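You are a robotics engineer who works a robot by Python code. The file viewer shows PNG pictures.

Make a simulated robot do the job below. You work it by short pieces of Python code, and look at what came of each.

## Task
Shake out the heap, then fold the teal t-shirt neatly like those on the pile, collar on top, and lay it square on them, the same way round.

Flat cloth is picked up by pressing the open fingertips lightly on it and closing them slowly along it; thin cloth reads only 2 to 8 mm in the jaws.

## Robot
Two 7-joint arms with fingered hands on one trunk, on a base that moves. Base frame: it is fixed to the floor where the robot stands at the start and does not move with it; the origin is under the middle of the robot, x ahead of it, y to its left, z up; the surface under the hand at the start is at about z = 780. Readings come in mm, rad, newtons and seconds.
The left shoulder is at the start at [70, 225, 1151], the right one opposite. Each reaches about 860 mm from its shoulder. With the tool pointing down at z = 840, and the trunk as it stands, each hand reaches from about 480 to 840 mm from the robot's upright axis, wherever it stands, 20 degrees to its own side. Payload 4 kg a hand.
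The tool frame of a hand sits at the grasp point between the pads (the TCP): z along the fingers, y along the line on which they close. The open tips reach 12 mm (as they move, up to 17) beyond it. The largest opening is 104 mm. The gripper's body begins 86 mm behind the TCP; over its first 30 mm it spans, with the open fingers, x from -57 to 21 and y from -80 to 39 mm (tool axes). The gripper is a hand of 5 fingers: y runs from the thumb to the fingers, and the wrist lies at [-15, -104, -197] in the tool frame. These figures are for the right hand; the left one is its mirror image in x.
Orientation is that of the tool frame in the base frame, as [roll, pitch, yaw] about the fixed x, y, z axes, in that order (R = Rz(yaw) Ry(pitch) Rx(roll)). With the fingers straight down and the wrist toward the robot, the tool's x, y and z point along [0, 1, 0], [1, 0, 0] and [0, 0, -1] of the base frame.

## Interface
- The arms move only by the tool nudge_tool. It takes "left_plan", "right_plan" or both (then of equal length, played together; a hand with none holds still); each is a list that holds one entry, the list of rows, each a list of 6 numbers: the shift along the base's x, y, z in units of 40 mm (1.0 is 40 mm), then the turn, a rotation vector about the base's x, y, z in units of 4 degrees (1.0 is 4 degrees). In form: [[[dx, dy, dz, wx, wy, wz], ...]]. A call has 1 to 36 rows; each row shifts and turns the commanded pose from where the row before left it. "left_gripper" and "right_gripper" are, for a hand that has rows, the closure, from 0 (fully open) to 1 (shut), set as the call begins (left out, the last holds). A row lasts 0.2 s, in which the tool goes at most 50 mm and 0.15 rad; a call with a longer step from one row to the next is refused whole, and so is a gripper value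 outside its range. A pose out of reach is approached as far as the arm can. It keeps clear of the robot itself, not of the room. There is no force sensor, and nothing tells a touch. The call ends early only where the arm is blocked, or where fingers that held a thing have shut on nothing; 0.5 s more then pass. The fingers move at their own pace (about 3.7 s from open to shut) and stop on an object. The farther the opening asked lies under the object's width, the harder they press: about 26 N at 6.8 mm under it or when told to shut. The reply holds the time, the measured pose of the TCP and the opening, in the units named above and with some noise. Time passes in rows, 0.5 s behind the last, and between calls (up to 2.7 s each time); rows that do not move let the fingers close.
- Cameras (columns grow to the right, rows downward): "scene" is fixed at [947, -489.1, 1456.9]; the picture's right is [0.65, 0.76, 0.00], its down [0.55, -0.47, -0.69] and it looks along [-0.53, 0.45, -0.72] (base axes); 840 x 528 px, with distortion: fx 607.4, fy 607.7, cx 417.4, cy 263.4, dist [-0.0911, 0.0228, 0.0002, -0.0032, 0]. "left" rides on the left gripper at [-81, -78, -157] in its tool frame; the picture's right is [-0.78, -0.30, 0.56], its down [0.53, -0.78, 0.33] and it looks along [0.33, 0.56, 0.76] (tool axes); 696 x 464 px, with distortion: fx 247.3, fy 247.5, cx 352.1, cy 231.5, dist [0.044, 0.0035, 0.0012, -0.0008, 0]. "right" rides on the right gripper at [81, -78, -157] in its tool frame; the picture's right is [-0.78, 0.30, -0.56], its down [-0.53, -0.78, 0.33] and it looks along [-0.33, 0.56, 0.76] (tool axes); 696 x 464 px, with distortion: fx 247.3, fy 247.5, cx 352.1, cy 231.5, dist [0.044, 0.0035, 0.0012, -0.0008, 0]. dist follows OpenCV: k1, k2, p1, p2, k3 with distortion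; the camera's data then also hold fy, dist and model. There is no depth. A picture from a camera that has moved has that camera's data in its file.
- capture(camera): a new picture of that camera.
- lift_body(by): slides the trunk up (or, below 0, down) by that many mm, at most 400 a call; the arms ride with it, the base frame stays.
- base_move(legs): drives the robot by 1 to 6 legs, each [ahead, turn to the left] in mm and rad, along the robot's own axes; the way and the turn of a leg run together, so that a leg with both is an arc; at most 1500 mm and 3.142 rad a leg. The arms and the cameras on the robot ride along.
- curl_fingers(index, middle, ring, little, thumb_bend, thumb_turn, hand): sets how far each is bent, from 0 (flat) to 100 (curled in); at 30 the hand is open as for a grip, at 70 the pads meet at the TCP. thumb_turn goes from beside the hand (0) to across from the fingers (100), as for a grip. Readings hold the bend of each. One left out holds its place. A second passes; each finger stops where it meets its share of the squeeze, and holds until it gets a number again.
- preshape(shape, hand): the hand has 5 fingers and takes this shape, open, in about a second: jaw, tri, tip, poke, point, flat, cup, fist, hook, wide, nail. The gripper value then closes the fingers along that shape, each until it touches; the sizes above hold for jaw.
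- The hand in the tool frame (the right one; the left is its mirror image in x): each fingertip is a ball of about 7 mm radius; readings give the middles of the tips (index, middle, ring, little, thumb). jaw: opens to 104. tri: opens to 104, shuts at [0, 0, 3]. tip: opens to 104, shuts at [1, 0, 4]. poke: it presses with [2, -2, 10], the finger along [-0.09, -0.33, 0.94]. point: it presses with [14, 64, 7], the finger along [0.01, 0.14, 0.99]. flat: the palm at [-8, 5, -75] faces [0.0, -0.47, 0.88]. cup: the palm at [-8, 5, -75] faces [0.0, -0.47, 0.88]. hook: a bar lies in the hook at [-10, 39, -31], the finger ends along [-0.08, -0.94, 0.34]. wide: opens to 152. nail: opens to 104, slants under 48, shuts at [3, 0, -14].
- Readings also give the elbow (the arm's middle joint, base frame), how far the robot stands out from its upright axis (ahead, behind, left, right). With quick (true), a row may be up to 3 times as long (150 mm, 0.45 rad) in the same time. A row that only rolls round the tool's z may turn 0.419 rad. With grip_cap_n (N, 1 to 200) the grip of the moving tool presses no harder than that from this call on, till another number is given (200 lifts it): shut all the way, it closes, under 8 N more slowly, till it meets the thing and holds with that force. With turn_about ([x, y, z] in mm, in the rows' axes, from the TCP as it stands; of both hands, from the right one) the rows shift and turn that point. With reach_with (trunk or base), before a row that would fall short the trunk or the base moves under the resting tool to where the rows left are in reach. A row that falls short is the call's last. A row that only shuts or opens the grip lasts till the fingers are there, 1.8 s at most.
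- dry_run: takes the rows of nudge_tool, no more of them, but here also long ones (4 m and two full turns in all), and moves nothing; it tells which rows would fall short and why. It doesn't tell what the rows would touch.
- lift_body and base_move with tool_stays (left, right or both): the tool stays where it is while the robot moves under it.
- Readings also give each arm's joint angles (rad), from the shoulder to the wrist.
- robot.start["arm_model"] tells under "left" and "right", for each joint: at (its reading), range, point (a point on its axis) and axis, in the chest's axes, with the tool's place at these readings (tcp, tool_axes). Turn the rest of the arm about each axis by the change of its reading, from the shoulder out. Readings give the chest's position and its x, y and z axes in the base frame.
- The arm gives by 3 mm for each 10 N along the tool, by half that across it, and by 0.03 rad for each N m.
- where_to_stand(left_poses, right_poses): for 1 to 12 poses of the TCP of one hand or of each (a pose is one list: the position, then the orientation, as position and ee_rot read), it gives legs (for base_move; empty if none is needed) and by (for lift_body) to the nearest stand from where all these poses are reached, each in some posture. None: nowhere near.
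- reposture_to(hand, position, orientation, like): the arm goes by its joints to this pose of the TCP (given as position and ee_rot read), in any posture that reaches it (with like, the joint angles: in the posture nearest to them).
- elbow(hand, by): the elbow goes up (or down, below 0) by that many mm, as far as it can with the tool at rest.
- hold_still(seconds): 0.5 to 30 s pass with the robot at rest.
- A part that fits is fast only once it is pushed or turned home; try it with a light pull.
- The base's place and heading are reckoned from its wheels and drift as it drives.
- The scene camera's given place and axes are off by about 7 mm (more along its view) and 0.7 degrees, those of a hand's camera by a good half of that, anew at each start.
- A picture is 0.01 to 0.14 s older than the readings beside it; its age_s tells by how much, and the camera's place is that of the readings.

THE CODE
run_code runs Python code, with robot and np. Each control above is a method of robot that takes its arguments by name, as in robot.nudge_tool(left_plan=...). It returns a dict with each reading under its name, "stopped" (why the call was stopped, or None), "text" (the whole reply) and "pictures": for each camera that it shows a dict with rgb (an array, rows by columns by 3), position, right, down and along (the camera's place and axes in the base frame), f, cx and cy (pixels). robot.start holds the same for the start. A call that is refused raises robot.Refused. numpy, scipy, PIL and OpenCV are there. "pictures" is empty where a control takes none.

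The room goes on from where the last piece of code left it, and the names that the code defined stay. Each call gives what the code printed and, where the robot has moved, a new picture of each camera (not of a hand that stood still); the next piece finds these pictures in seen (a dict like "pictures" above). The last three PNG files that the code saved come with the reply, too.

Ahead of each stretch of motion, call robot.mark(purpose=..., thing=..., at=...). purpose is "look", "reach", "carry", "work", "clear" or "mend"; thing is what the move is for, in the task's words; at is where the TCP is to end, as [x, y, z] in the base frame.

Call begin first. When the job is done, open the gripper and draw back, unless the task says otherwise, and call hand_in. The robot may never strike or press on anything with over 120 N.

Request:
begin()

```text
The code runs in /workdir/runs/start0.
time_s: 0.0
left_position: [610.9, 9.2, 1000.3]
left_ee_rot: [3.141, 0.0, 1.571]
left_grip_width: 103.7
left_shape: jaw
left_bend: [30.0, 30.0, 30.0, 30.0, 30.0, 97.0]
left_fingertips: [[-6.1, 58.2, 2.7], [10.9, 58.9, 4.3], [28.1, 60.2, -0.3], [42.7, 56.8, -19.0], [0.3, -58.5, 1.7]]
left_joint angles: [1.312, 0.234, -1.077, 1.566, 0.688, -1.698, 1.04]
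left_elbow: [387.0, 285.0, 1077.0]
right_position: [408.8, -425.8, 1082.9]
right_ee_rot: [3.142, 0.0, 1.571]
right_grip_width: 103.7
right_shape: jaw
right_bend: [30.0, 30.0, 30.0, 30.0, 30.0, 97.0]
right_fingertips: [[6.5, 58.5, 3.6], [-11.4, 59.8, 3.8], [-27.7, 59.0, -0.3], [-43.3, 57.2, -18.9], [0.5, -58.6, 1.8]]
right_joint angles: [0.62, 2.023, -0.431, 2.138, 1.759, -0.962, 0.414]
right_elbow: [5.0, -525.0, 1273.0]
trunk travel left (down, up): [-646.0, 294.0]
robot x, y, heading: [0.6, -0.9, 0.001]
stands out: [690.0, 270.0, 360.0, 600.0]
chest position: [0.2, -0.2, 1151.3]
chest axes: [[1.0, 0.0, -0.0002], [0.0, 1.0, 0.0002], [0.0002, -0.0002, 1.0]]
at 0 s; pictures: scene, right, left
```

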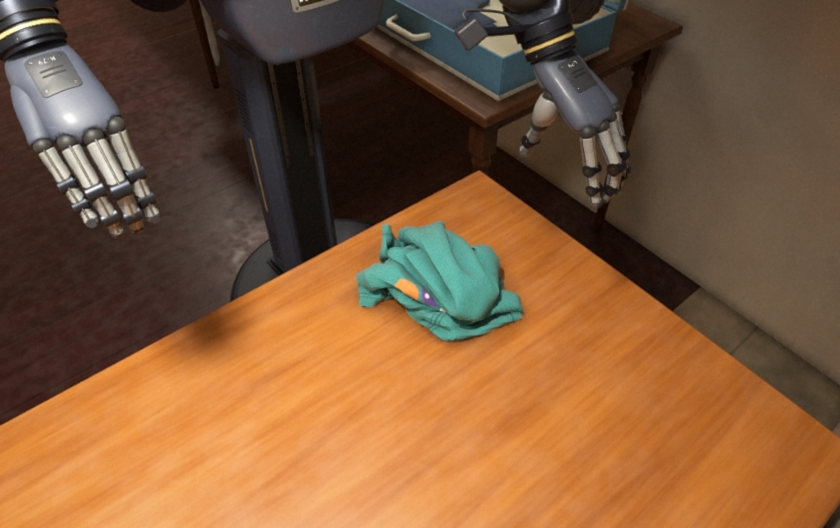

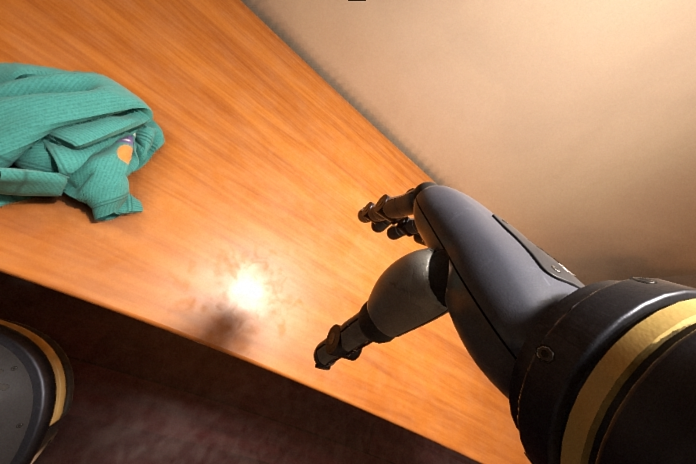

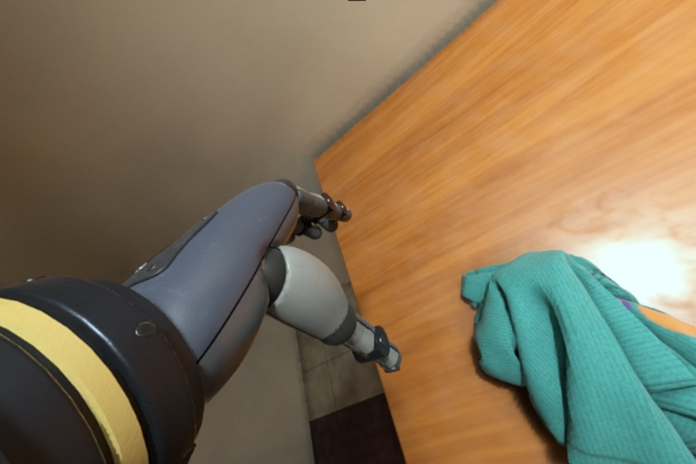

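```python
import numpy as np, cv2
from PIL import Image
from scipy.spatial.transform import Rotation as Rot
print(robot.start.keys())
for k,p in robot.start['pictures'].items():
    print(k,{a:(b if a!='rgb' else b.shape) for a,b in p.items()})
print(robot.start['arm_model'])
print(robot.start['text'])
```

```text
dict_keys(['stopped', 'text', 'time_s', 'left_position', 'left_ee_rot', 'left_grip_width', 'left_shape', 'left_bend', 'left_fingertips', 'left_joint angles', 'left_elbow', 'right_position', 'right_ee_rot', 'right_grip_width', 'right_shape', 'right_bend', 'right_fingertips', 'right_joint angles', 'right_elbow', 'trunk travel left (down, up)', 'robot x, y, heading', 'stands out', 'chest position', 'chest axes', 'pictures', 'arm_model'])
scene {'position': array([ 947. , -489.1, 1456.9]), 'right': array([0.6472, 0.7623, 0.    ]), 'down': array([ 0.5501, -0.467 , -0.6923]), 'along': array([-0.5278,  0.4481, -0.7216]), 'f': 607.4, 'cx': 417.4, 'cy': 263.4, 'fy': 607.7, 'dist': array([-0.0911,  0.0228,  0.0002, -0.0032,  0.    ]), 'model': 'radial', 'age_s': 0.036, 'rgb': (528, 840, 3)}
right {'position': array([ 330.1, -344.2, 1240.1]), 'right': array([ 0.2953, -0.7768,  0.5562]), 'down': array([-0.7773, -0.5338, -0.3328]), 'along': array([ 0.5555, -0.3341, -0.7615]), 'f': 247.3, 'cx': 352.1, 'cy': 231.5, 'fy': 247.5, 'dist': array([ 0.044 ,  0.0035,  0.0012, -0.0008,  0.    ]), 'model': 'radial', 'age_s': 0.033, 'rgb': (464, 696, 3)}
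left {'position': array([ 532.8,  -71.1, 1157.3]), 'right': array([-0.2956, -0.7762, -0.5569]), 'down': array([-0.7768,  0.5347, -0.3328]), 'along': array([ 0.5561,  0.3343, -0.7609]), 'f': 247.3, 'cx': 352.1, 'cy': 231.5, 'fy': 247.5, 'dist': array([ 0.044 ,  0.0035,  0.0012, -0.0008,  0.    ]), 'model': 'radial', 'age_s': 0.022, 'rgb': (464, 696, 3)}
{'left': {'at': [1.31179, 0.23457, -1.07669, 1.56486, 0.68801, -1.69838, 1.03952], 'range': [[-1.15192, 2.96706], [-0.40143, 2.56563], [-2.56563, 2.56563], [0.03491, 2.51327], [-2.86234, 2.86234], [-2.00713, 2.00713], [-3.00197, 3.00197]], 'point': [[69.8, 155.2, 0.1], [69.8, 225.2, 0.0], [162.9, 248.2, -24.6], [386.5, 284.7, -74.0], [437.5, 204.7, -38.9], [505.9, 24.5, 46.4], [539.1, 24.5, 2.5]], 'axis': [[0.0, -1.0, 0.0002], [0.256, 0.0002, 0.9667], [-0.9402, -0.2324, 0.249], [-0.1189, -0.4613, -0.8792], [-0.3247, 0.8549, -0.4046], [-0.6877, -0.5071, -0.5195], [-0.6027, -0.0001, 0.798]], 'slides': [False, False, False, False, False, False, False], 'tcp': [610.6, 9.5, -150.7], 'tool_axes': [[-0.0005, 1.0, -0.0002], [1.0, 0.0005, 0.0011], [0.0011, -0.0002, -1.0]]}, 'right': {'at': [0.61959, 2.02319, -0.4311, 2.13768, 1.75964, -0.96185, 0.41329], 'range': [[-1.15192, 2.96706], [-0.40143, 2.56563], [-2.56563, 2.56563], [0.03491, 2.51327], [-2.86234, 2.86234], [-2.00713, 2.00713], [-3.00197, 3.00197]], 'point': [[69.8, -154.8, 0.1], [69.8, -224.8, 0.1], [44.7, -313.9, 35.4], [5.2, -525.3, 122.0], [104.9, -509.8, 130.0], [304.0, -440.5, 129.1], [337.1, -440.5, 85.2]], 'axis': [[0.0, -1.0, 0.0002], [-0.814, -0.0001, -0.5808], [-0.2539, -0.8993, 0.356], [-0.1343, 0.3973, 0.9078], [0.9444, 0.3288, -0.0041], [0.32, -0.9161, 0.2415], [0.6022, -0.0001, -0.7983]], 'slides': [False, False, False, False, False, False, False], 'tcp': [408.5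, -425.5, -68.1], 'tool_axes': [[0.0007, 1.0, 0.0004], [1.0, -0.0007, 0.0005], [0.0005, 0.0004, -1.0]]}}
time_s: 0.0
left_position: [610.9, 9.2, 1000.3]
left_ee_rot: [3.141, 0.0, 1.571]
left_grip_width: 103.7
left_shape: jaw
left_bend: [30.0, 30.0, 30.0, 30.0, 30.0, 97.0]
left_fingertips: [[-6.1, 58.2, 2.7], [10.9, 58.9, 4.3], [28.1, 60.2, -0.3], [42.7, 56.8, -19.0], [0.3, -58.5, 1.7]]
left_joint angles: [1.312, 0.234, -1.077, 1.566, 0.688, -1.698, 1.04]
left_elbow: [387.0, 285.0, 1077.0]
right_position: [408.8, -425.8, 1082.9]
right_ee_rot: [3.142, 0.0, 1.571]
right_grip_width: 103.7
right_shape: jaw
right_bend: [30.0, 30.0, 30.0, 30.0, 30.0, 97.0]
right_fingertips: [[6.5, 58.5, 3.6], [-11.4, 59.8, 3.8], [-27.7, 59.0, -0.3], [-43.3, 57.2, -18.9], [0.5, -58.6, 1.8]]
right_joint angles: [0.62, 2.023, -0.431, 2.138, 1.759, -0.962, 0.414]
right_elbow: [5.0, -525.0, 1273.0]
trunk travel left (down, up): [-646.0, 294.0]
robot x, y, heading: [0.6, -0.9, 0.001]
stands out: [690.0, 270.0, 360.0, 600.0]
chest position: [0.2, -0.2, 1151.3]
chest axes: [[1.0, 0.0, -0.0002], [0.0, 1.0, 0.0002], [0.0002, -0.0002, 1.0]]
at 0 s; pictures: none, as the robot has not moved
```

```python
def Kd(p):
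    return np.array([[p['f'],0,p['cx']],[0,p['fy'],p['cy']],[0,0,1.]]),np.array(p['dist'],float)
def Rc(p): return np.array([p['right'],p['down'],p['along']],float)
def ray(p,uv):
    K,d=Kd(p)
    uv=np.array(uv,float).reshape(-1,1,2)
    n=cv2.undistortPointsIter(uv,K,d,None,None,(cv2.TERM_CRITERIA_COUNT|cv2.TERM_CRITERIA_EPS,50,1e-9)).reshape(-1,2)
    r=np.c_[n,np.ones(len(n))]@Rc(p)
    return r/np.linalg.norm(r,axis=1,keepdims=True)
def px2w(p,uv,z=780.):
    r=ray(p,uv); o=np.array(p['position'],float)
    t=(z-o[2])/r[:,2]
    return o+r*t[:,None]
def w2px(p,P):
    P=np.array(P,float).reshape(-1,3)
    c=(P-np.array(p['position']))@Rc(p).T
    K,d=Kd(p)
    z=np.maximum(c[:,2],1e-3)
    x=c[:,0]/z;y=c[:,1]/z
    r2=x*x+y*y
    f=1+d[0]*r2+d[1]*r2*r2+d[4]*r2**3
    xd=x*f+2*d[2]*x*y+d[3]*(r2+2*x*x)
    yd=y*f+d[2]*(r2+2*y*y)+2*d[3]*x*y
    out=np.c_[K[0,0]*xd+K[0,2],K[1,1]*yd+K[1,2]]
    out[(c[:,2]<1)|(r2>6)]=-1e4
    return out
def ortho(p,xr=(250,1150),yr=(-1000,400),z=780.,s=1.0,grid=100):
    # picture: up = +x, right = -y
    xs=np.arange(xr[1],xr[0],-1/s); ys=np.arange(yr[1],yr[0],-1/s)
    X,Y=np.meshgrid(xs,ys,indexing='ij')
    uv=w2px(p,np.c_[X.ravel(),Y.ravel(),np.full(X.size,z)]).astype(np.float32)
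    im=cv2.remap(np.ascontiguousarray(p['rgb']),uv[:,0].reshape(X.shape),uv[:,1].reshape(X.shape),cv2.INTER_CUBIC)
    im=np.ascontiguousarray(im)
    if grid:
        ov=im.copy()
        for x in range(int(np.ceil(xr[0]/grid))*grid,int(xr[1])+1,grid):
            r=int(round((xr[1]-x)*s)); cv2.line(ov,(0,r),(im.shape[1],r),(255,255,255),1)
        for y in range(int(np.ceil(yr[0]/grid))*grid,int(yr[1])+1,grid):
            c=int(round((yr[1]-y)*s)); cv2.line(ov,(c,0),(c,im.shape[0]),(255,255,255),1)
        im=cv2.addWeighted(im,0.7,ov,0.3,0)
        for x in range(int(np.ceil(xr[0]/grid))*grid,int(xr[1])+1,grid):
            r=int(round((xr[1]-x)*s)); cv2.putText(im,str(x),(2,r-2),0,0.42,(255,255,0),1)
        for y in range(int(np.ceil(yr[0]/grid))*grid,int(yr[1])+1,grid):
            c=int(round((yr[1]-y)*s)); cv2.putText(im,str(y),(c+2,12),0,0.42,(255,255,0),1)
    return im
def save(im,n): Image.fromarray(im).save(n)
def crop(p,box,k=3):
    im=p['rgb'][box[1]:box[3],box[0]:box[2]]
    return cv2.resize(im,None,fx=k,fy=k,interpolation=cv2.INTER_CUBIC)
def tri(pairs):
    A=np.zeros((3,3));b=np.zeros(3)
    for p,uv in pairs:
        r=ray(p,uv)[0];M=np.eye(3)-np.outer(r,r);A+=M;b+=M@np.array(p['position'])
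    X=np.linalg.solve(A,b)
    return X,[np.round(w2px(p,X)[0]-uv,1) for p,uv in pairs]
P0=robot.start['pictures']
for k in P0: save(ortho(P0[k],xr=(200,1300),yr=(-1300,400),s=0.7),f'o_{k}.png')
```

```text
at 0 s; pictures: o_scene.png, o_right.png, o_left.png
```

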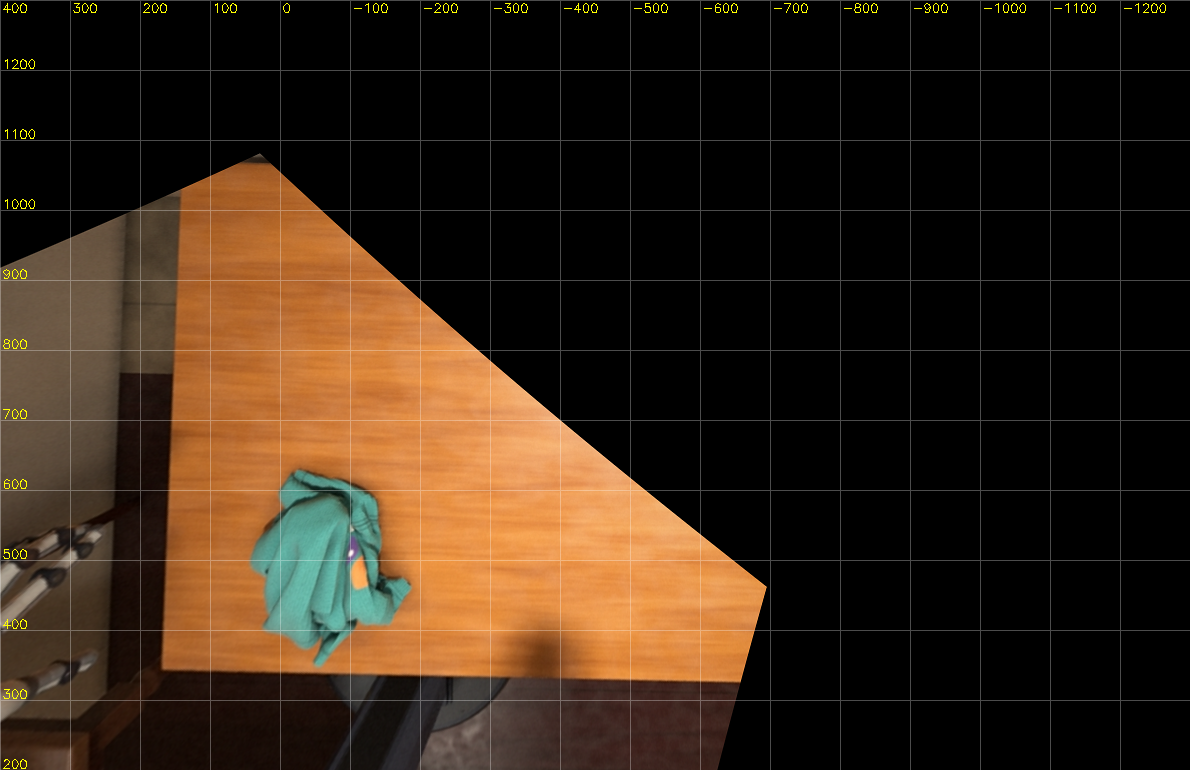

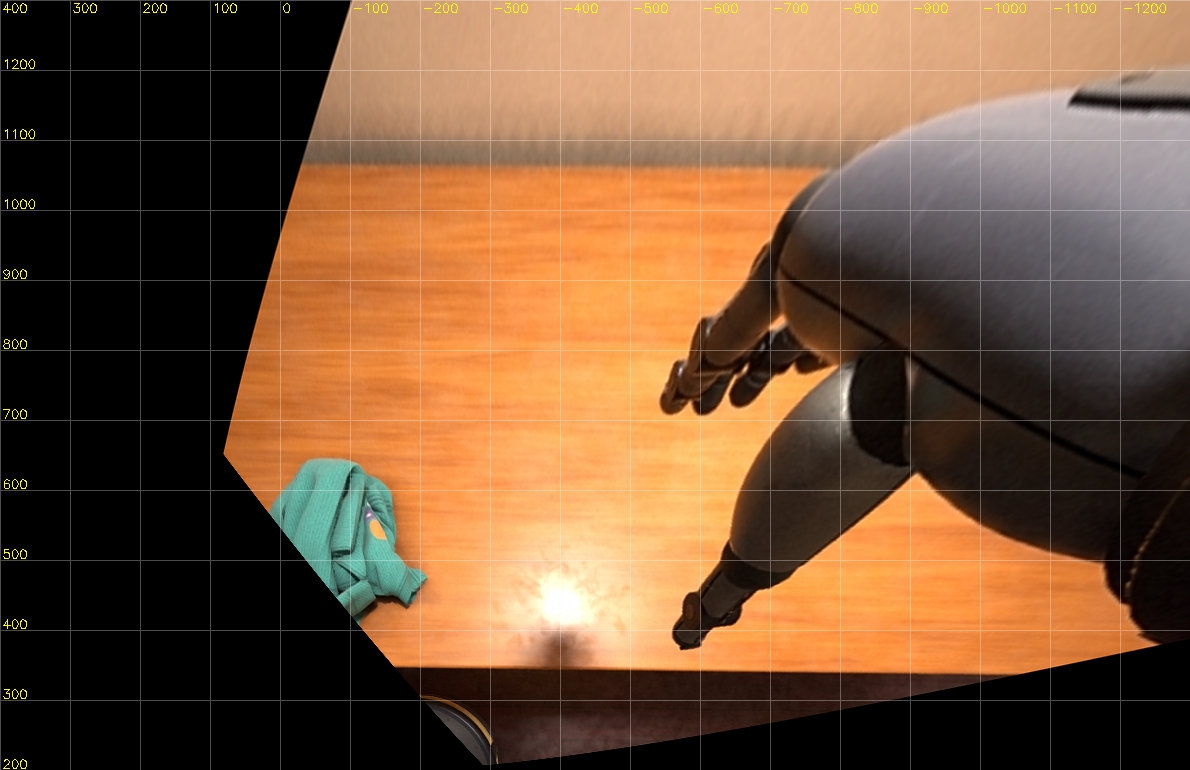

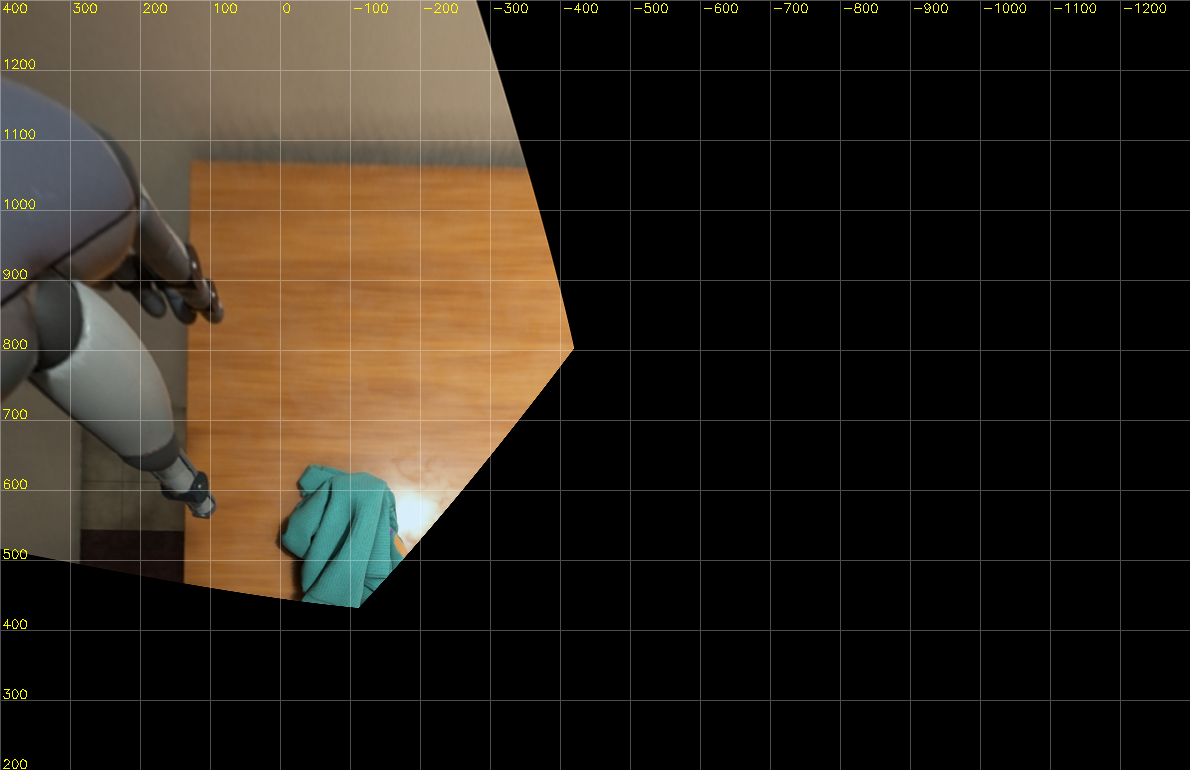

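```python
c={k:robot.capture(camera=k) for k in ['scene','left','right']}
print(c['scene'].keys())
C={k:c[k]['pictures'][k] for k in c}
save(crop(C['scene'],(330,195,550,365),5),'a.png')
save(crop(C['right'],(0,40,200,240),5),'b.png')
save(crop(C['right'],(340,140,696,464),3),'c.png')
```

```text
dict_keys(['stopped', 'text', 'taken', 'pictures'])
at 0 s; pictures: a.png, b.png, c.png
```

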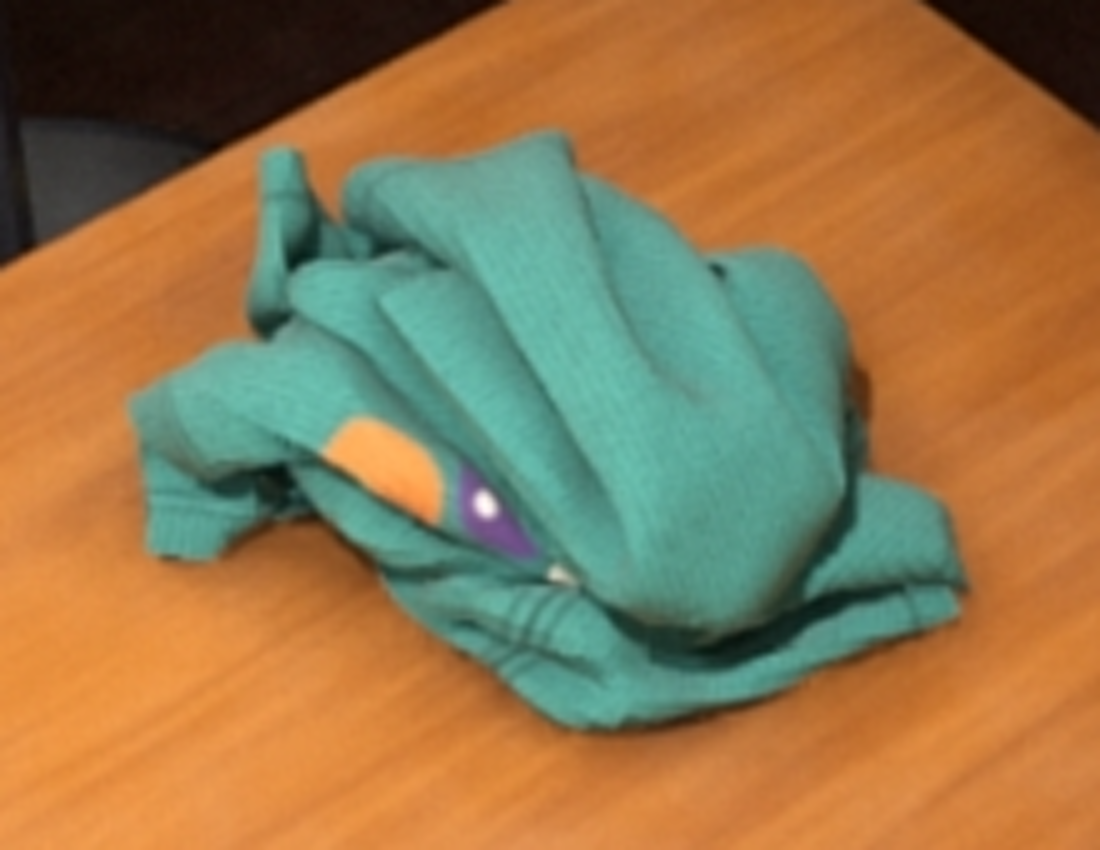

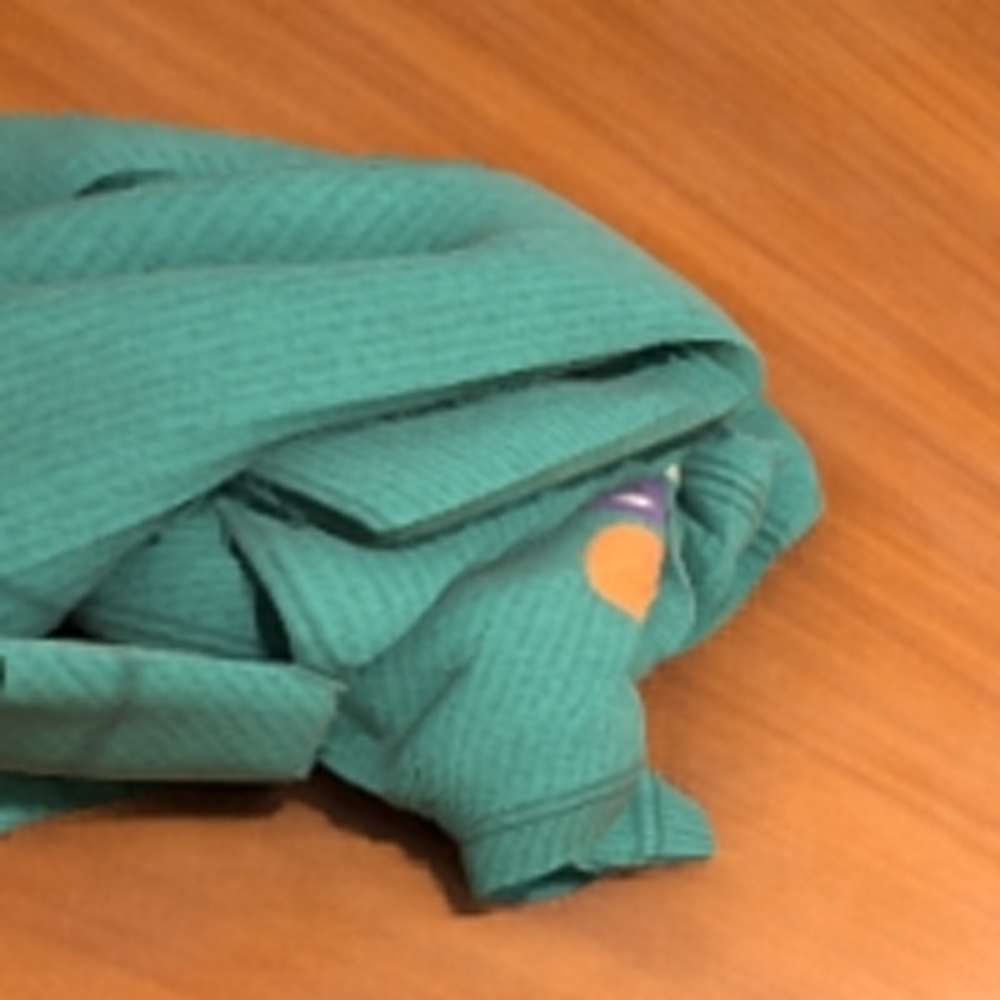

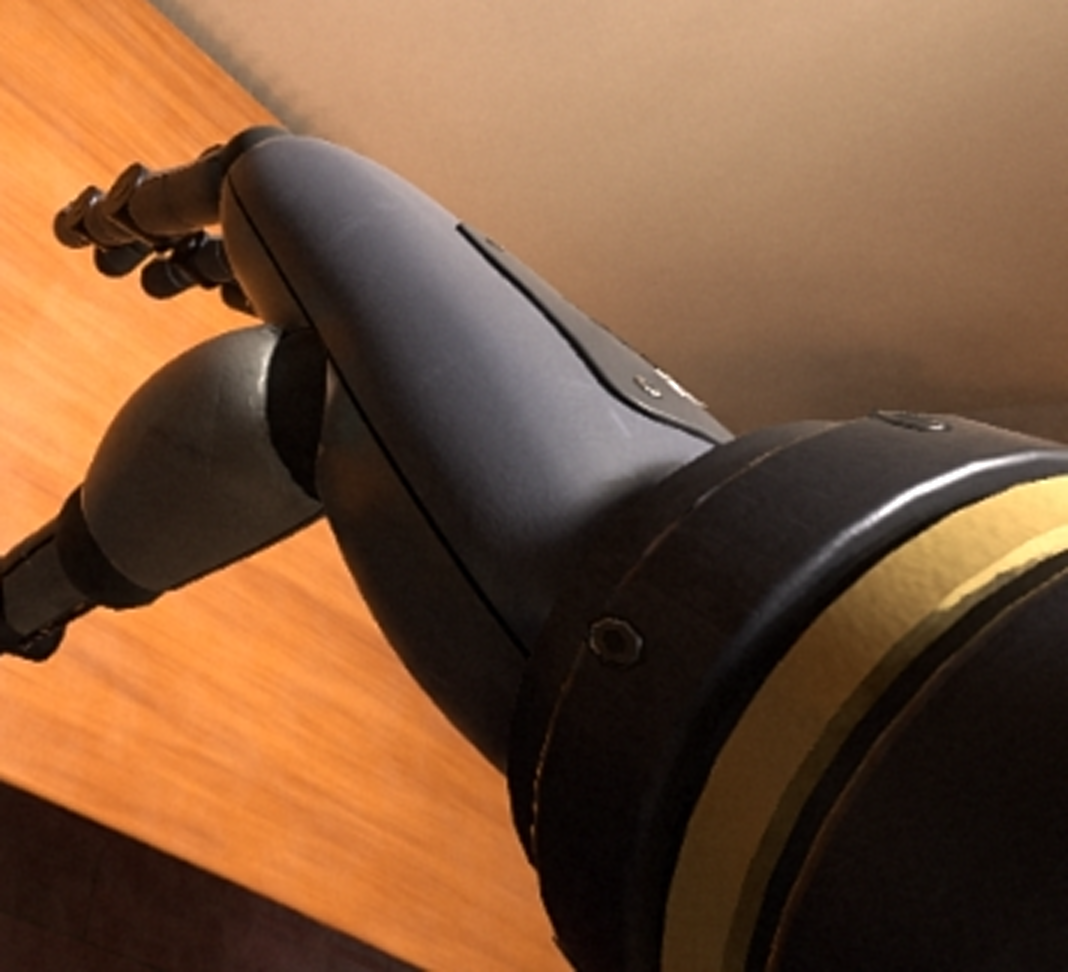

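```python
AM=robot.start['arm_model']
ST=dict(robot.start)
def upd(r):
    for k,v in r.items():
        if k not in('pictures',): ST[k]=v
    if r.get('stopped'): print('STOPPED:',r['stopped'])
    return r
def eul2R(e): return Rot.from_euler('xyz',e).as_matrix()
def R2eul(R): return Rot.from_matrix(R).as_euler('xyz')
R0=np.array([[0,1,0],[1,0,0],[0,0,-1.]]).T  # columns: tool x,y,z
def Rz(d): return Rot.from_euler('z',d,degrees=True).as_matrix()
def Ry(d): return Rot.from_euler('y',d,degrees=True).as_matrix()
def Rx(d): return Rot.from_euler('x',d,degrees=True).as_matrix()
def pose(h): return np.array(ST[h+'_position'],float),eul2R(ST[h+'_ee_rot'])
CMD={h:pose(h) for h in('left','right')}
def fk(h,q,full=False):
    m=AM[h]; R=np.eye(3); t=np.zeros(3); pts=[];axs=[]
    for i in range(7):
        a=np.array(m['axis'][i]);a=a/np.linalg.norm(a);p=np.array(m['point'][i])
        pts.append(R@p+t);axs.append(R@a)
        Ri=Rot.from_rotvec(a*(q[i]-m['at'][i])).as_matrix()
        t=t+R@(p-Ri@p);R=R@Ri
    P=R@np.array(m['tcp'])+t; Rt=R@np.array(m['tool_axes']).T
    return (P,Rt,np.array(pts),np.array(axs)) if full else (P,Rt)
def chest(): return np.array(ST['chest position'],float),np.array(ST['chest axes'],float).T
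def ik(h,P,R,q0=None,ch=None,it=150,marg=0.06):
    cp,cR=ch if ch is not None else chest()
    Pl=cR.T@(np.array(P,float)-cp);Rl=cR.T@R
    q=np.array(q0 if q0 is not None else ST[h+'_joint angles'],float)
    rg=np.array(AM[h]['range']);lo=rg[:,0]+marg;hi=rg[:,1]-marg;mid=rg.mean(1);half=(rg[:,1]-rg[:,0])/2
    for k in range(it):
        p,Rt,pts,ax=fk(h,q,True)
        e=np.r_[(Pl-p)/300,Rot.from_matrix(Rl@Rt.T).as_rotvec()]
        J=np.r_[np.cross(ax,p-pts).T/300,ax.T]
        Jp=J.T@np.linalg.inv(J@J.T+2e-3*np.eye(6))
        g=-((q-mid)/half)**5*0.15*(k<it-30)
        dq=Jp@e+(np.eye(7)-np.linalg.pinv(J)@J)@g
        dq*=min(1,0.25/max(abs(dq).max(),1e-9))
        q=np.clip(q+dq,lo,hi)
        if abs(dq).max()<2e-4 and np.linalg.norm(e)<1e-3: break
    p,Rt=fk(h,q)
    return q,np.linalg.norm(Pl-p),np.degrees(np.linalg.norm(Rot.from_matrix(Rl@Rt.T).as_rotvec()))
from scipy.spatial.transform import Slerp
def seg(a,b,n,ease=False):
    s=Slerp([0,1],Rot.from_matrix([a[1],b[1]]))
    ts=np.arange(1,n+1)/n
    if ease: ts=0.5*ts+0.5*(0.5-0.5*np.cos(np.pi*ts))
    return [(np.array(a[0],float)+(np.array(b[0],float)-np.array(a[0],float))*t,s(t).as_matrix()) for t in ts]
def nsteps(a,b,v=40,w=7):
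    d=np.linalg.norm(np.array(b[0],float)-np.array(a[0],float));an=np.degrees(Rot.from_matrix(b[1]@a[1].T).magnitude())
    return max(1,int(np.ceil(max(d/v,an/w)-1e-6)))
def rows(start,ps):
    out=[];p,R=start
    for P,Q in ps:
        out.append([float(x) for x in np.r_[(np.array(P)-p)/40,np.degrees(Rot.from_matrix(Q@R.T).as_rotvec())/4]])
        p,R=np.array(P,float),Q
    return out
def path(h,wps,v=40,w=7,start=None):
    a=start or CMD[h];ps=[]
    for b in wps:
        ps+=seg(a,b,nsteps(a,b,v,w));a=b
    return ps
def show():
    for h in('left','right'):
        print(h,ST[h+'_position'],ST[h+'_ee_rot'],'w',ST[h+'_grip_width'],'q',ST[h+'_joint angles'],'cmd',np.round(CMD[h][0],1))
    print('chest',ST['chest position'],'base',ST['robot x, y, heading'],'t',ST['time_s'])
def mk(L,Rr):
    n=max(len(L or []),len(Rr or []));kw={}
    for h,ps in(('left',L),('right',Rr)):
        if ps:
            ps=list(ps)+[ps[-1]]*(n-len(ps));kw[h+'_plan']=[rows(CMD[h],ps)]
    return kw
def dry(L=None,R=None,**k):
    r=robot.dry_run(**mk(L,R),**k);print(r['text']);return r
def go(L=None,R=None,lg=None,rg=None,**k):
    kw=mk(L,R)
    if lg is not None: kw['left_gripper']=lg
    if rg is not None: kw['right_gripper']=rg
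    r=upd(robot.nudge_tool(**kw,**k))
    for h,ps in(('left',L),('right',R)):
        if ps:
            CMD[h]=(np.array(ps[-1][0],float),ps[-1][1])
            if r.get('stopped') or np.linalg.norm(pose(h)[0]-CMD[h][0])>15:
                print('off',h,pose(h)[0]-CMD[h][0]); print(r['text'][:600]); CMD[h]=pose(h)
    return r
def cap(k): return robot.capture(camera=k)['pictures'][k]
print(np.round(CMD['right'][1],3),fk('right',ST['right_joint angles']))
ps=path('right',[(np.array([470,-400,1120.]),Rz(-45)@R0)])
print(len(ps));dry(R=ps)
print(ik('right',*ps[-1]))
```

```text
[[-0.  1. -0.]
 [ 1.  0. -0.]
 [ 0. -0. -1.]] (array([ 408.53368471, -425.43985021,  -68.00787124]), array([[ 8.63789091e-04,  9.99999549e-01,  9.46166625e-04],
       [ 9.99999918e-01, -8.63836549e-04,  2.61391498e-04],
       [ 2.61858837e-04,  9.46220661e-04, -9.99999723e-01]]))
7
every row is in reach
right fingertips at the last pose, as now bent (base frame): [[515.0, -437.0, 1117.0], [503.0, -449.0, 1116.0], [491.0, -461.0, 1120.0], [479.0, -470.0, 1139.0], [428.0, -358.0, 1118.0]]
(array([-0.17166451,  2.14770452,  0.40569835,  2.02415787,  1.51941457,
       -1.39099828,  1.470542  ]), np.float64(8.887063207972185e-06), np.float64(1.620524697641952e-06))
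at 0 s; pictures: scene
```

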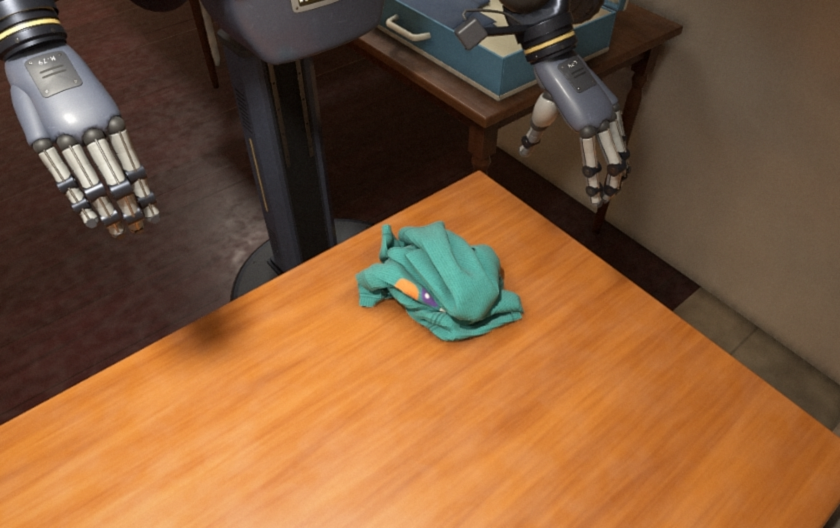

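```python
CMD['left']=(CMD['left'][0],R0.copy())
tgt=np.array([520,-470,1100.])
ps=path('right',[(tgt,Rz(-45)@R0)])
robot.mark(purpose='look',thing='the pile',at=tgt.tolist())
r=go(R=ps);show()
p=r['pictures']['right']
save(ortho(p,xr=(100,1300),yr=(-1900,-200),s=0.7),'o.png')
```

```text
left [611.3, 9.2, 1000.0] [3.141, 0.0, 1.571] w 103.7 q [1.312, 0.234, -1.077, 1.564, 0.688, -1.698, 1.038] cmd [ 610.9    9.2 1000.3]
right [520.3, -469.7, 1099.6] [3.14, 0.003, 0.78] w 103.7 q [-0.234, 2.271, 0.175, 1.785, 1.581, -1.093, 1.306] cmd [ 520. -470. 1100.]
chest [0.4, 0.0, 1151.2] base [0.6, -0.9, 0.001] t 1.9
Traceback (most recent call last):
  File "code5", line 7, in <module>
    p=r['pictures']['right']
      ~~~~~~~~~~~~~^^^^^^^^^
KeyError: 'right'
at 2 s; pictures: scene, right
```

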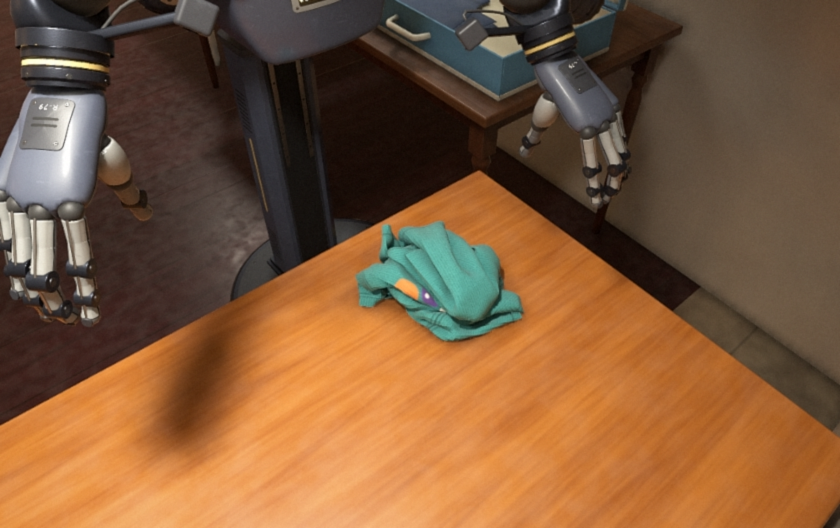

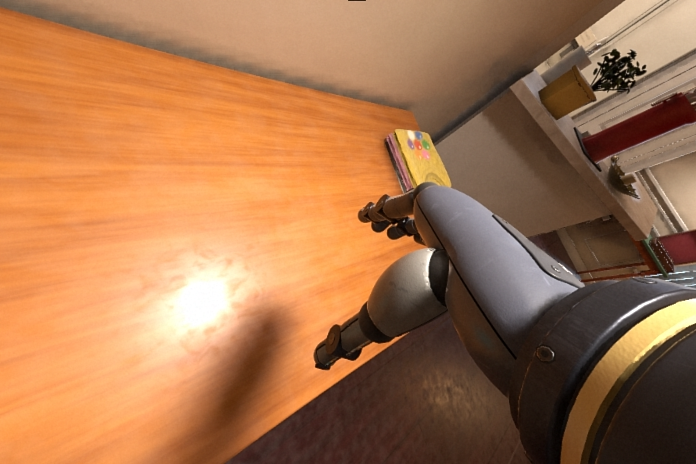

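```python
p=cap('right'); PILE0=p
save(ortho(p,xr=(100,1300),yr=(-1900,-200),s=0.7),'o.png')
save(crop(p,(360,100,480,220),8),'a.png')
save(ortho(p,xr=(450,1050),yr=(-1600,-900),s=1.5,z=830),'b.png')
```

```text
at 2 s; pictures: o.png, a.png, b.png
```

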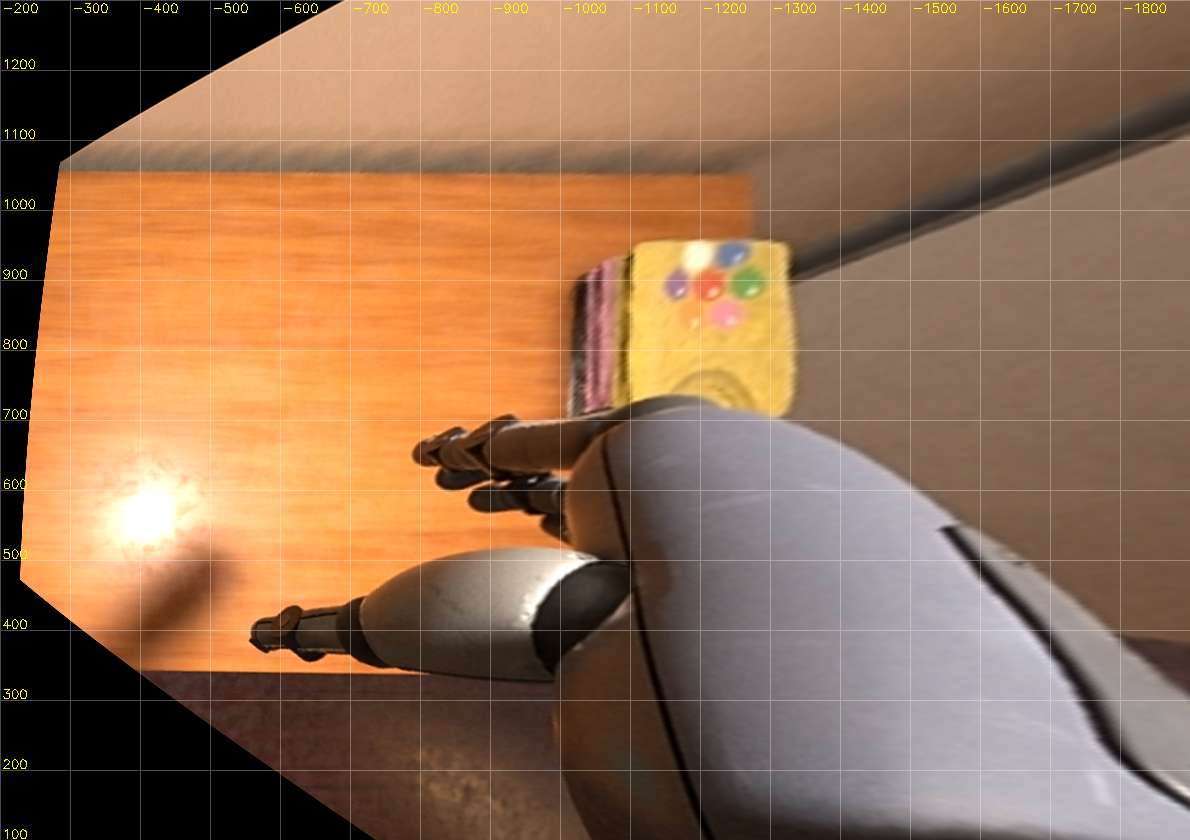

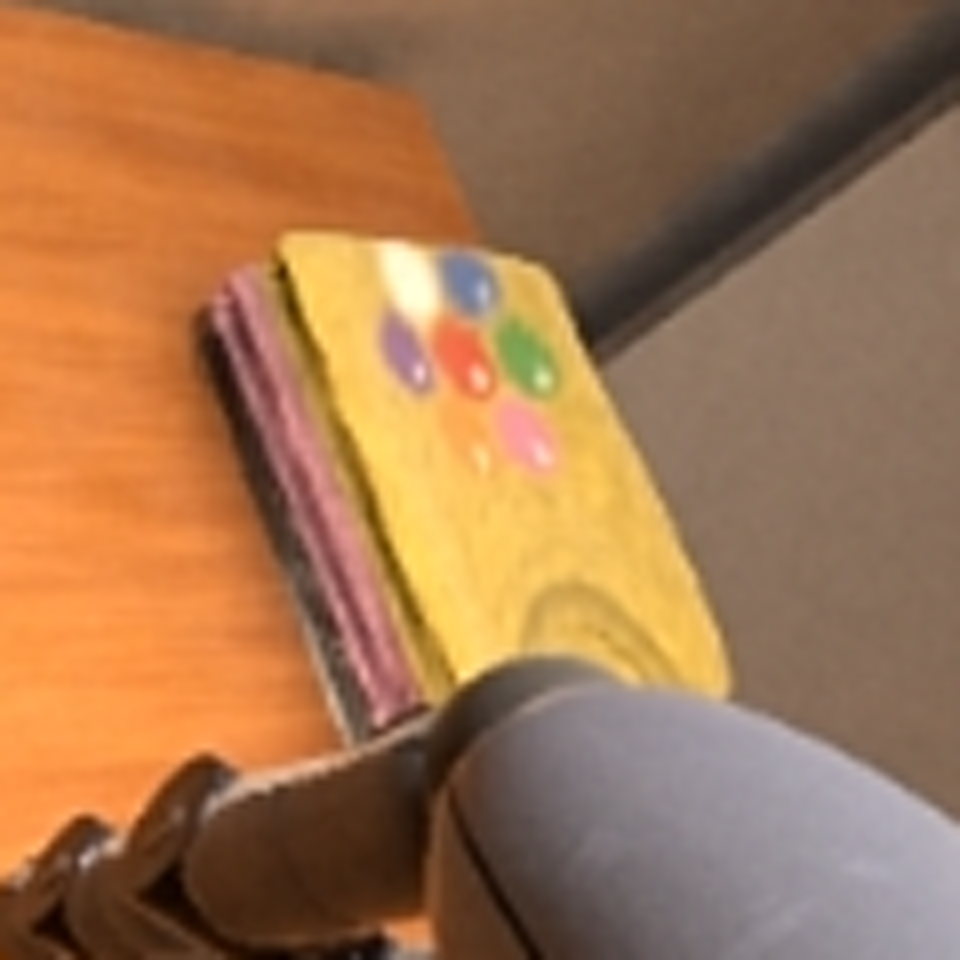

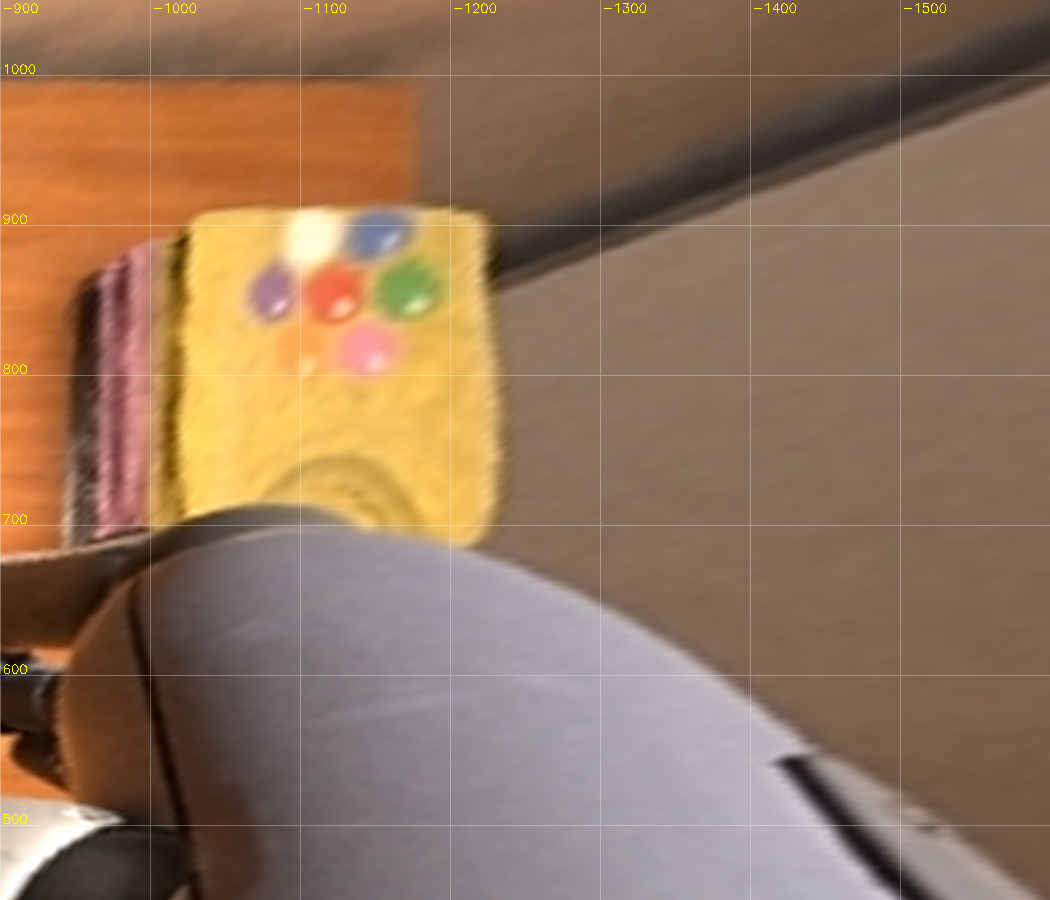

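```python
save(ortho(P0['scene'],xr=(-1200,900),yr=(-700,1200),z=0,s=0.5,grid=200),'a.png')
save(ortho(P0['right'],xr=(-1200,900),yr=(-1500,700),z=0,s=0.45,grid=200),'b.png')
# triangulate features of the heap
S=C['scene'];Rr=C['right']
def cs(x,y): return (330+(x+.5)/5-.5,195+(y+.5)/5-.5)
def cr(x,y): return (0+(x+.5)/5-.5,40+(y+.5)/5-.5)
print('white dot',tri([(S,cs(485,504)),(Rr,cr(632,500))]))
print('collar back corner',tri([(S,cs(148,553)),(Rr,cr(714,852))]))
print('collar front corner',tri([(S,cs(130,402)),(Rr,cr(482,902))]))
print('flap corner',tri([(S,cs(380,297)),(Rr,cr(382,537))]))
import time
t=time.time()
q0=np.array([0.6,1.0,-0.5,1.7,1.0,-1.0,0.4])
for zc in(1151,1250):
  for yaw in(0,45,90):
    print('chest',zc,'yaw',yaw)
    for x in(350,400,450,550,650,750,800,850):
        s=''
        for y in(200,100,0,-100,-200,-300,-400):
            q,e,a=ik('right',[x,y,795],Rz(yaw)@R0,q0,ch=(np.array([0,0,zc]),np.eye(3)),it=70)
            s+=' o' if e<3 and a<1 else ' .'
        print(x,s)
print(time.time()-t)
```

```text
white dot (array([ 542.7681073 , -138.01981858,  827.18712063]), [array([-4.8,  4.5]), array([-6.6, -6. ])])
collar back corner (array([ 473.78815818, -204.58028779,  796.23793694]), [array([-5.3,  3.8]), array([-6.1, -4.8])])
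collar front corner (array([ 432.39097359, -180.30575321,  806.41376647]), [array([-5.7,  4.3]), array([-8.7, -5.9])])
flap corner (array([ 486.47769595, -129.11978994,  856.266376  ]), [array([-5.3,  5.3]), array([-10.6,  -8.2])])
chest 1151 yaw 0
350  o o o o . o o
400  o o o o o o o
450  o o o o o o o
550  o o o o o o o
650  . o o o o o o
750  . . o o o o o
800  . . . . . . .
850  . . . . . . .
chest 1151 yaw 45
350  o o o o o o o
400  o o o o o o o
450  o o o o o o o
550  o o o o o o o
650  . o o o o o o
750  . . . o o . .
800  . . . . . . .
850  . . . . . . .
chest 1151 yaw 90
350  o o o o o o o
400  o o o o o o o
450  o o o o o o o
550  o o o o o o o
650  . . o o o o .
750  . . . . . . .
800  . . . . . . .
850  . . . . . . .
chest 1250 yaw 0
350  o o o o o o o
400  o o o o o o o
450  o o o o o o o
550  . o o o o o o
650  . o o o o o o
750  . . . o o o .
800  . . . . . . .
850  . . . . . . .
chest 1250 yaw 45
350  o o o o o o o
400  o o o o o o o
450  o o o o o o o
550  o o o o o o o
650  . o o o o o o
750  . . . . . . .
800  . . . . . . .
850  . . . . . . .
chest 1250 yaw 90
350  o o o o o o o
400  o o o o o o o
450  o o o o o o o
550  . o o o o o o
650  . . . . . . .
750  . . . . . . .
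800  . . . . . . .
850  . . . . . . .
4.246720552444458
at 2 s; pictures: a.png, b.png
```

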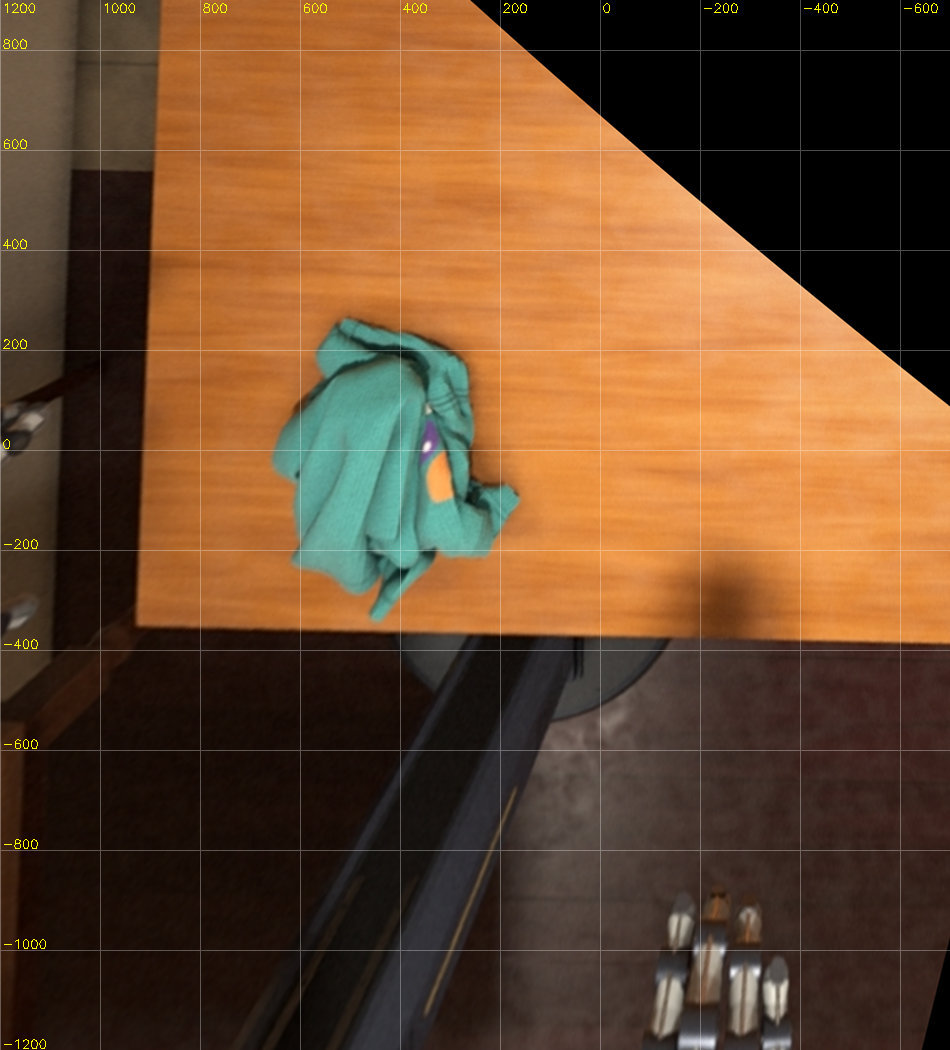

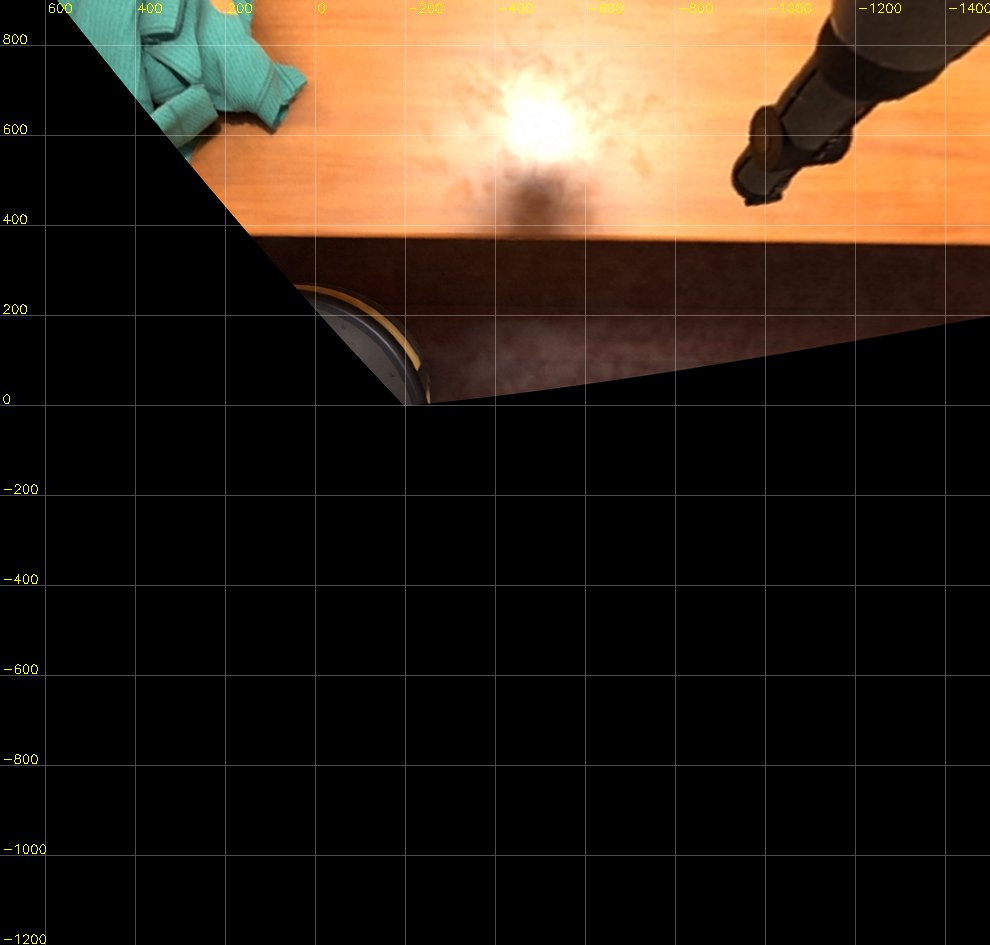

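```python
def tipsW(h,st=None):
    st=st or ST
    return np.array(st[h+'_position'])+np.array(st[h+'_fingertips'])@eul2R(st[h+'_ee_rot']).T
def mark_crop(p,pts,box,k=6,rad=7):
    im=crop(p,box,k).copy()
    uv=w2px(p,pts)
    for P,(u,v) in zip(pts,uv):
        d=(P-p['position'])@p['along']
        cv2.circle(im,(int((u-box[0]+.5)*k),int((v-box[1]+.5)*k)),int(rad*p['f']/d*k),(0,255,0),1)
    return im
S1=cap('scene');ST1=dict(ST)
a=mark_crop(P0['scene'],tipsW('left',robot.start),(505,110,645,220),5)
b=mark_crop(P0['scene'],tipsW('right',robot.start),(45,150,185,260),5)
c_=mark_crop(S1,tipsW('right'),(0,180,170,340),5)
save(np.vstack([a,b]),'a.png');save(c_,'b.png')
d=mark_crop(P0['right'],tipsW('right',robot.start),(295,180,425,385),4)
e=mark_crop(P0['left'],tipsW('left',robot.start),(290,180,420,385),4)
save(np.hstack([d,e]),'c.png')
```

```text
at 2 s; pictures: a.png, b.png, c.png
```

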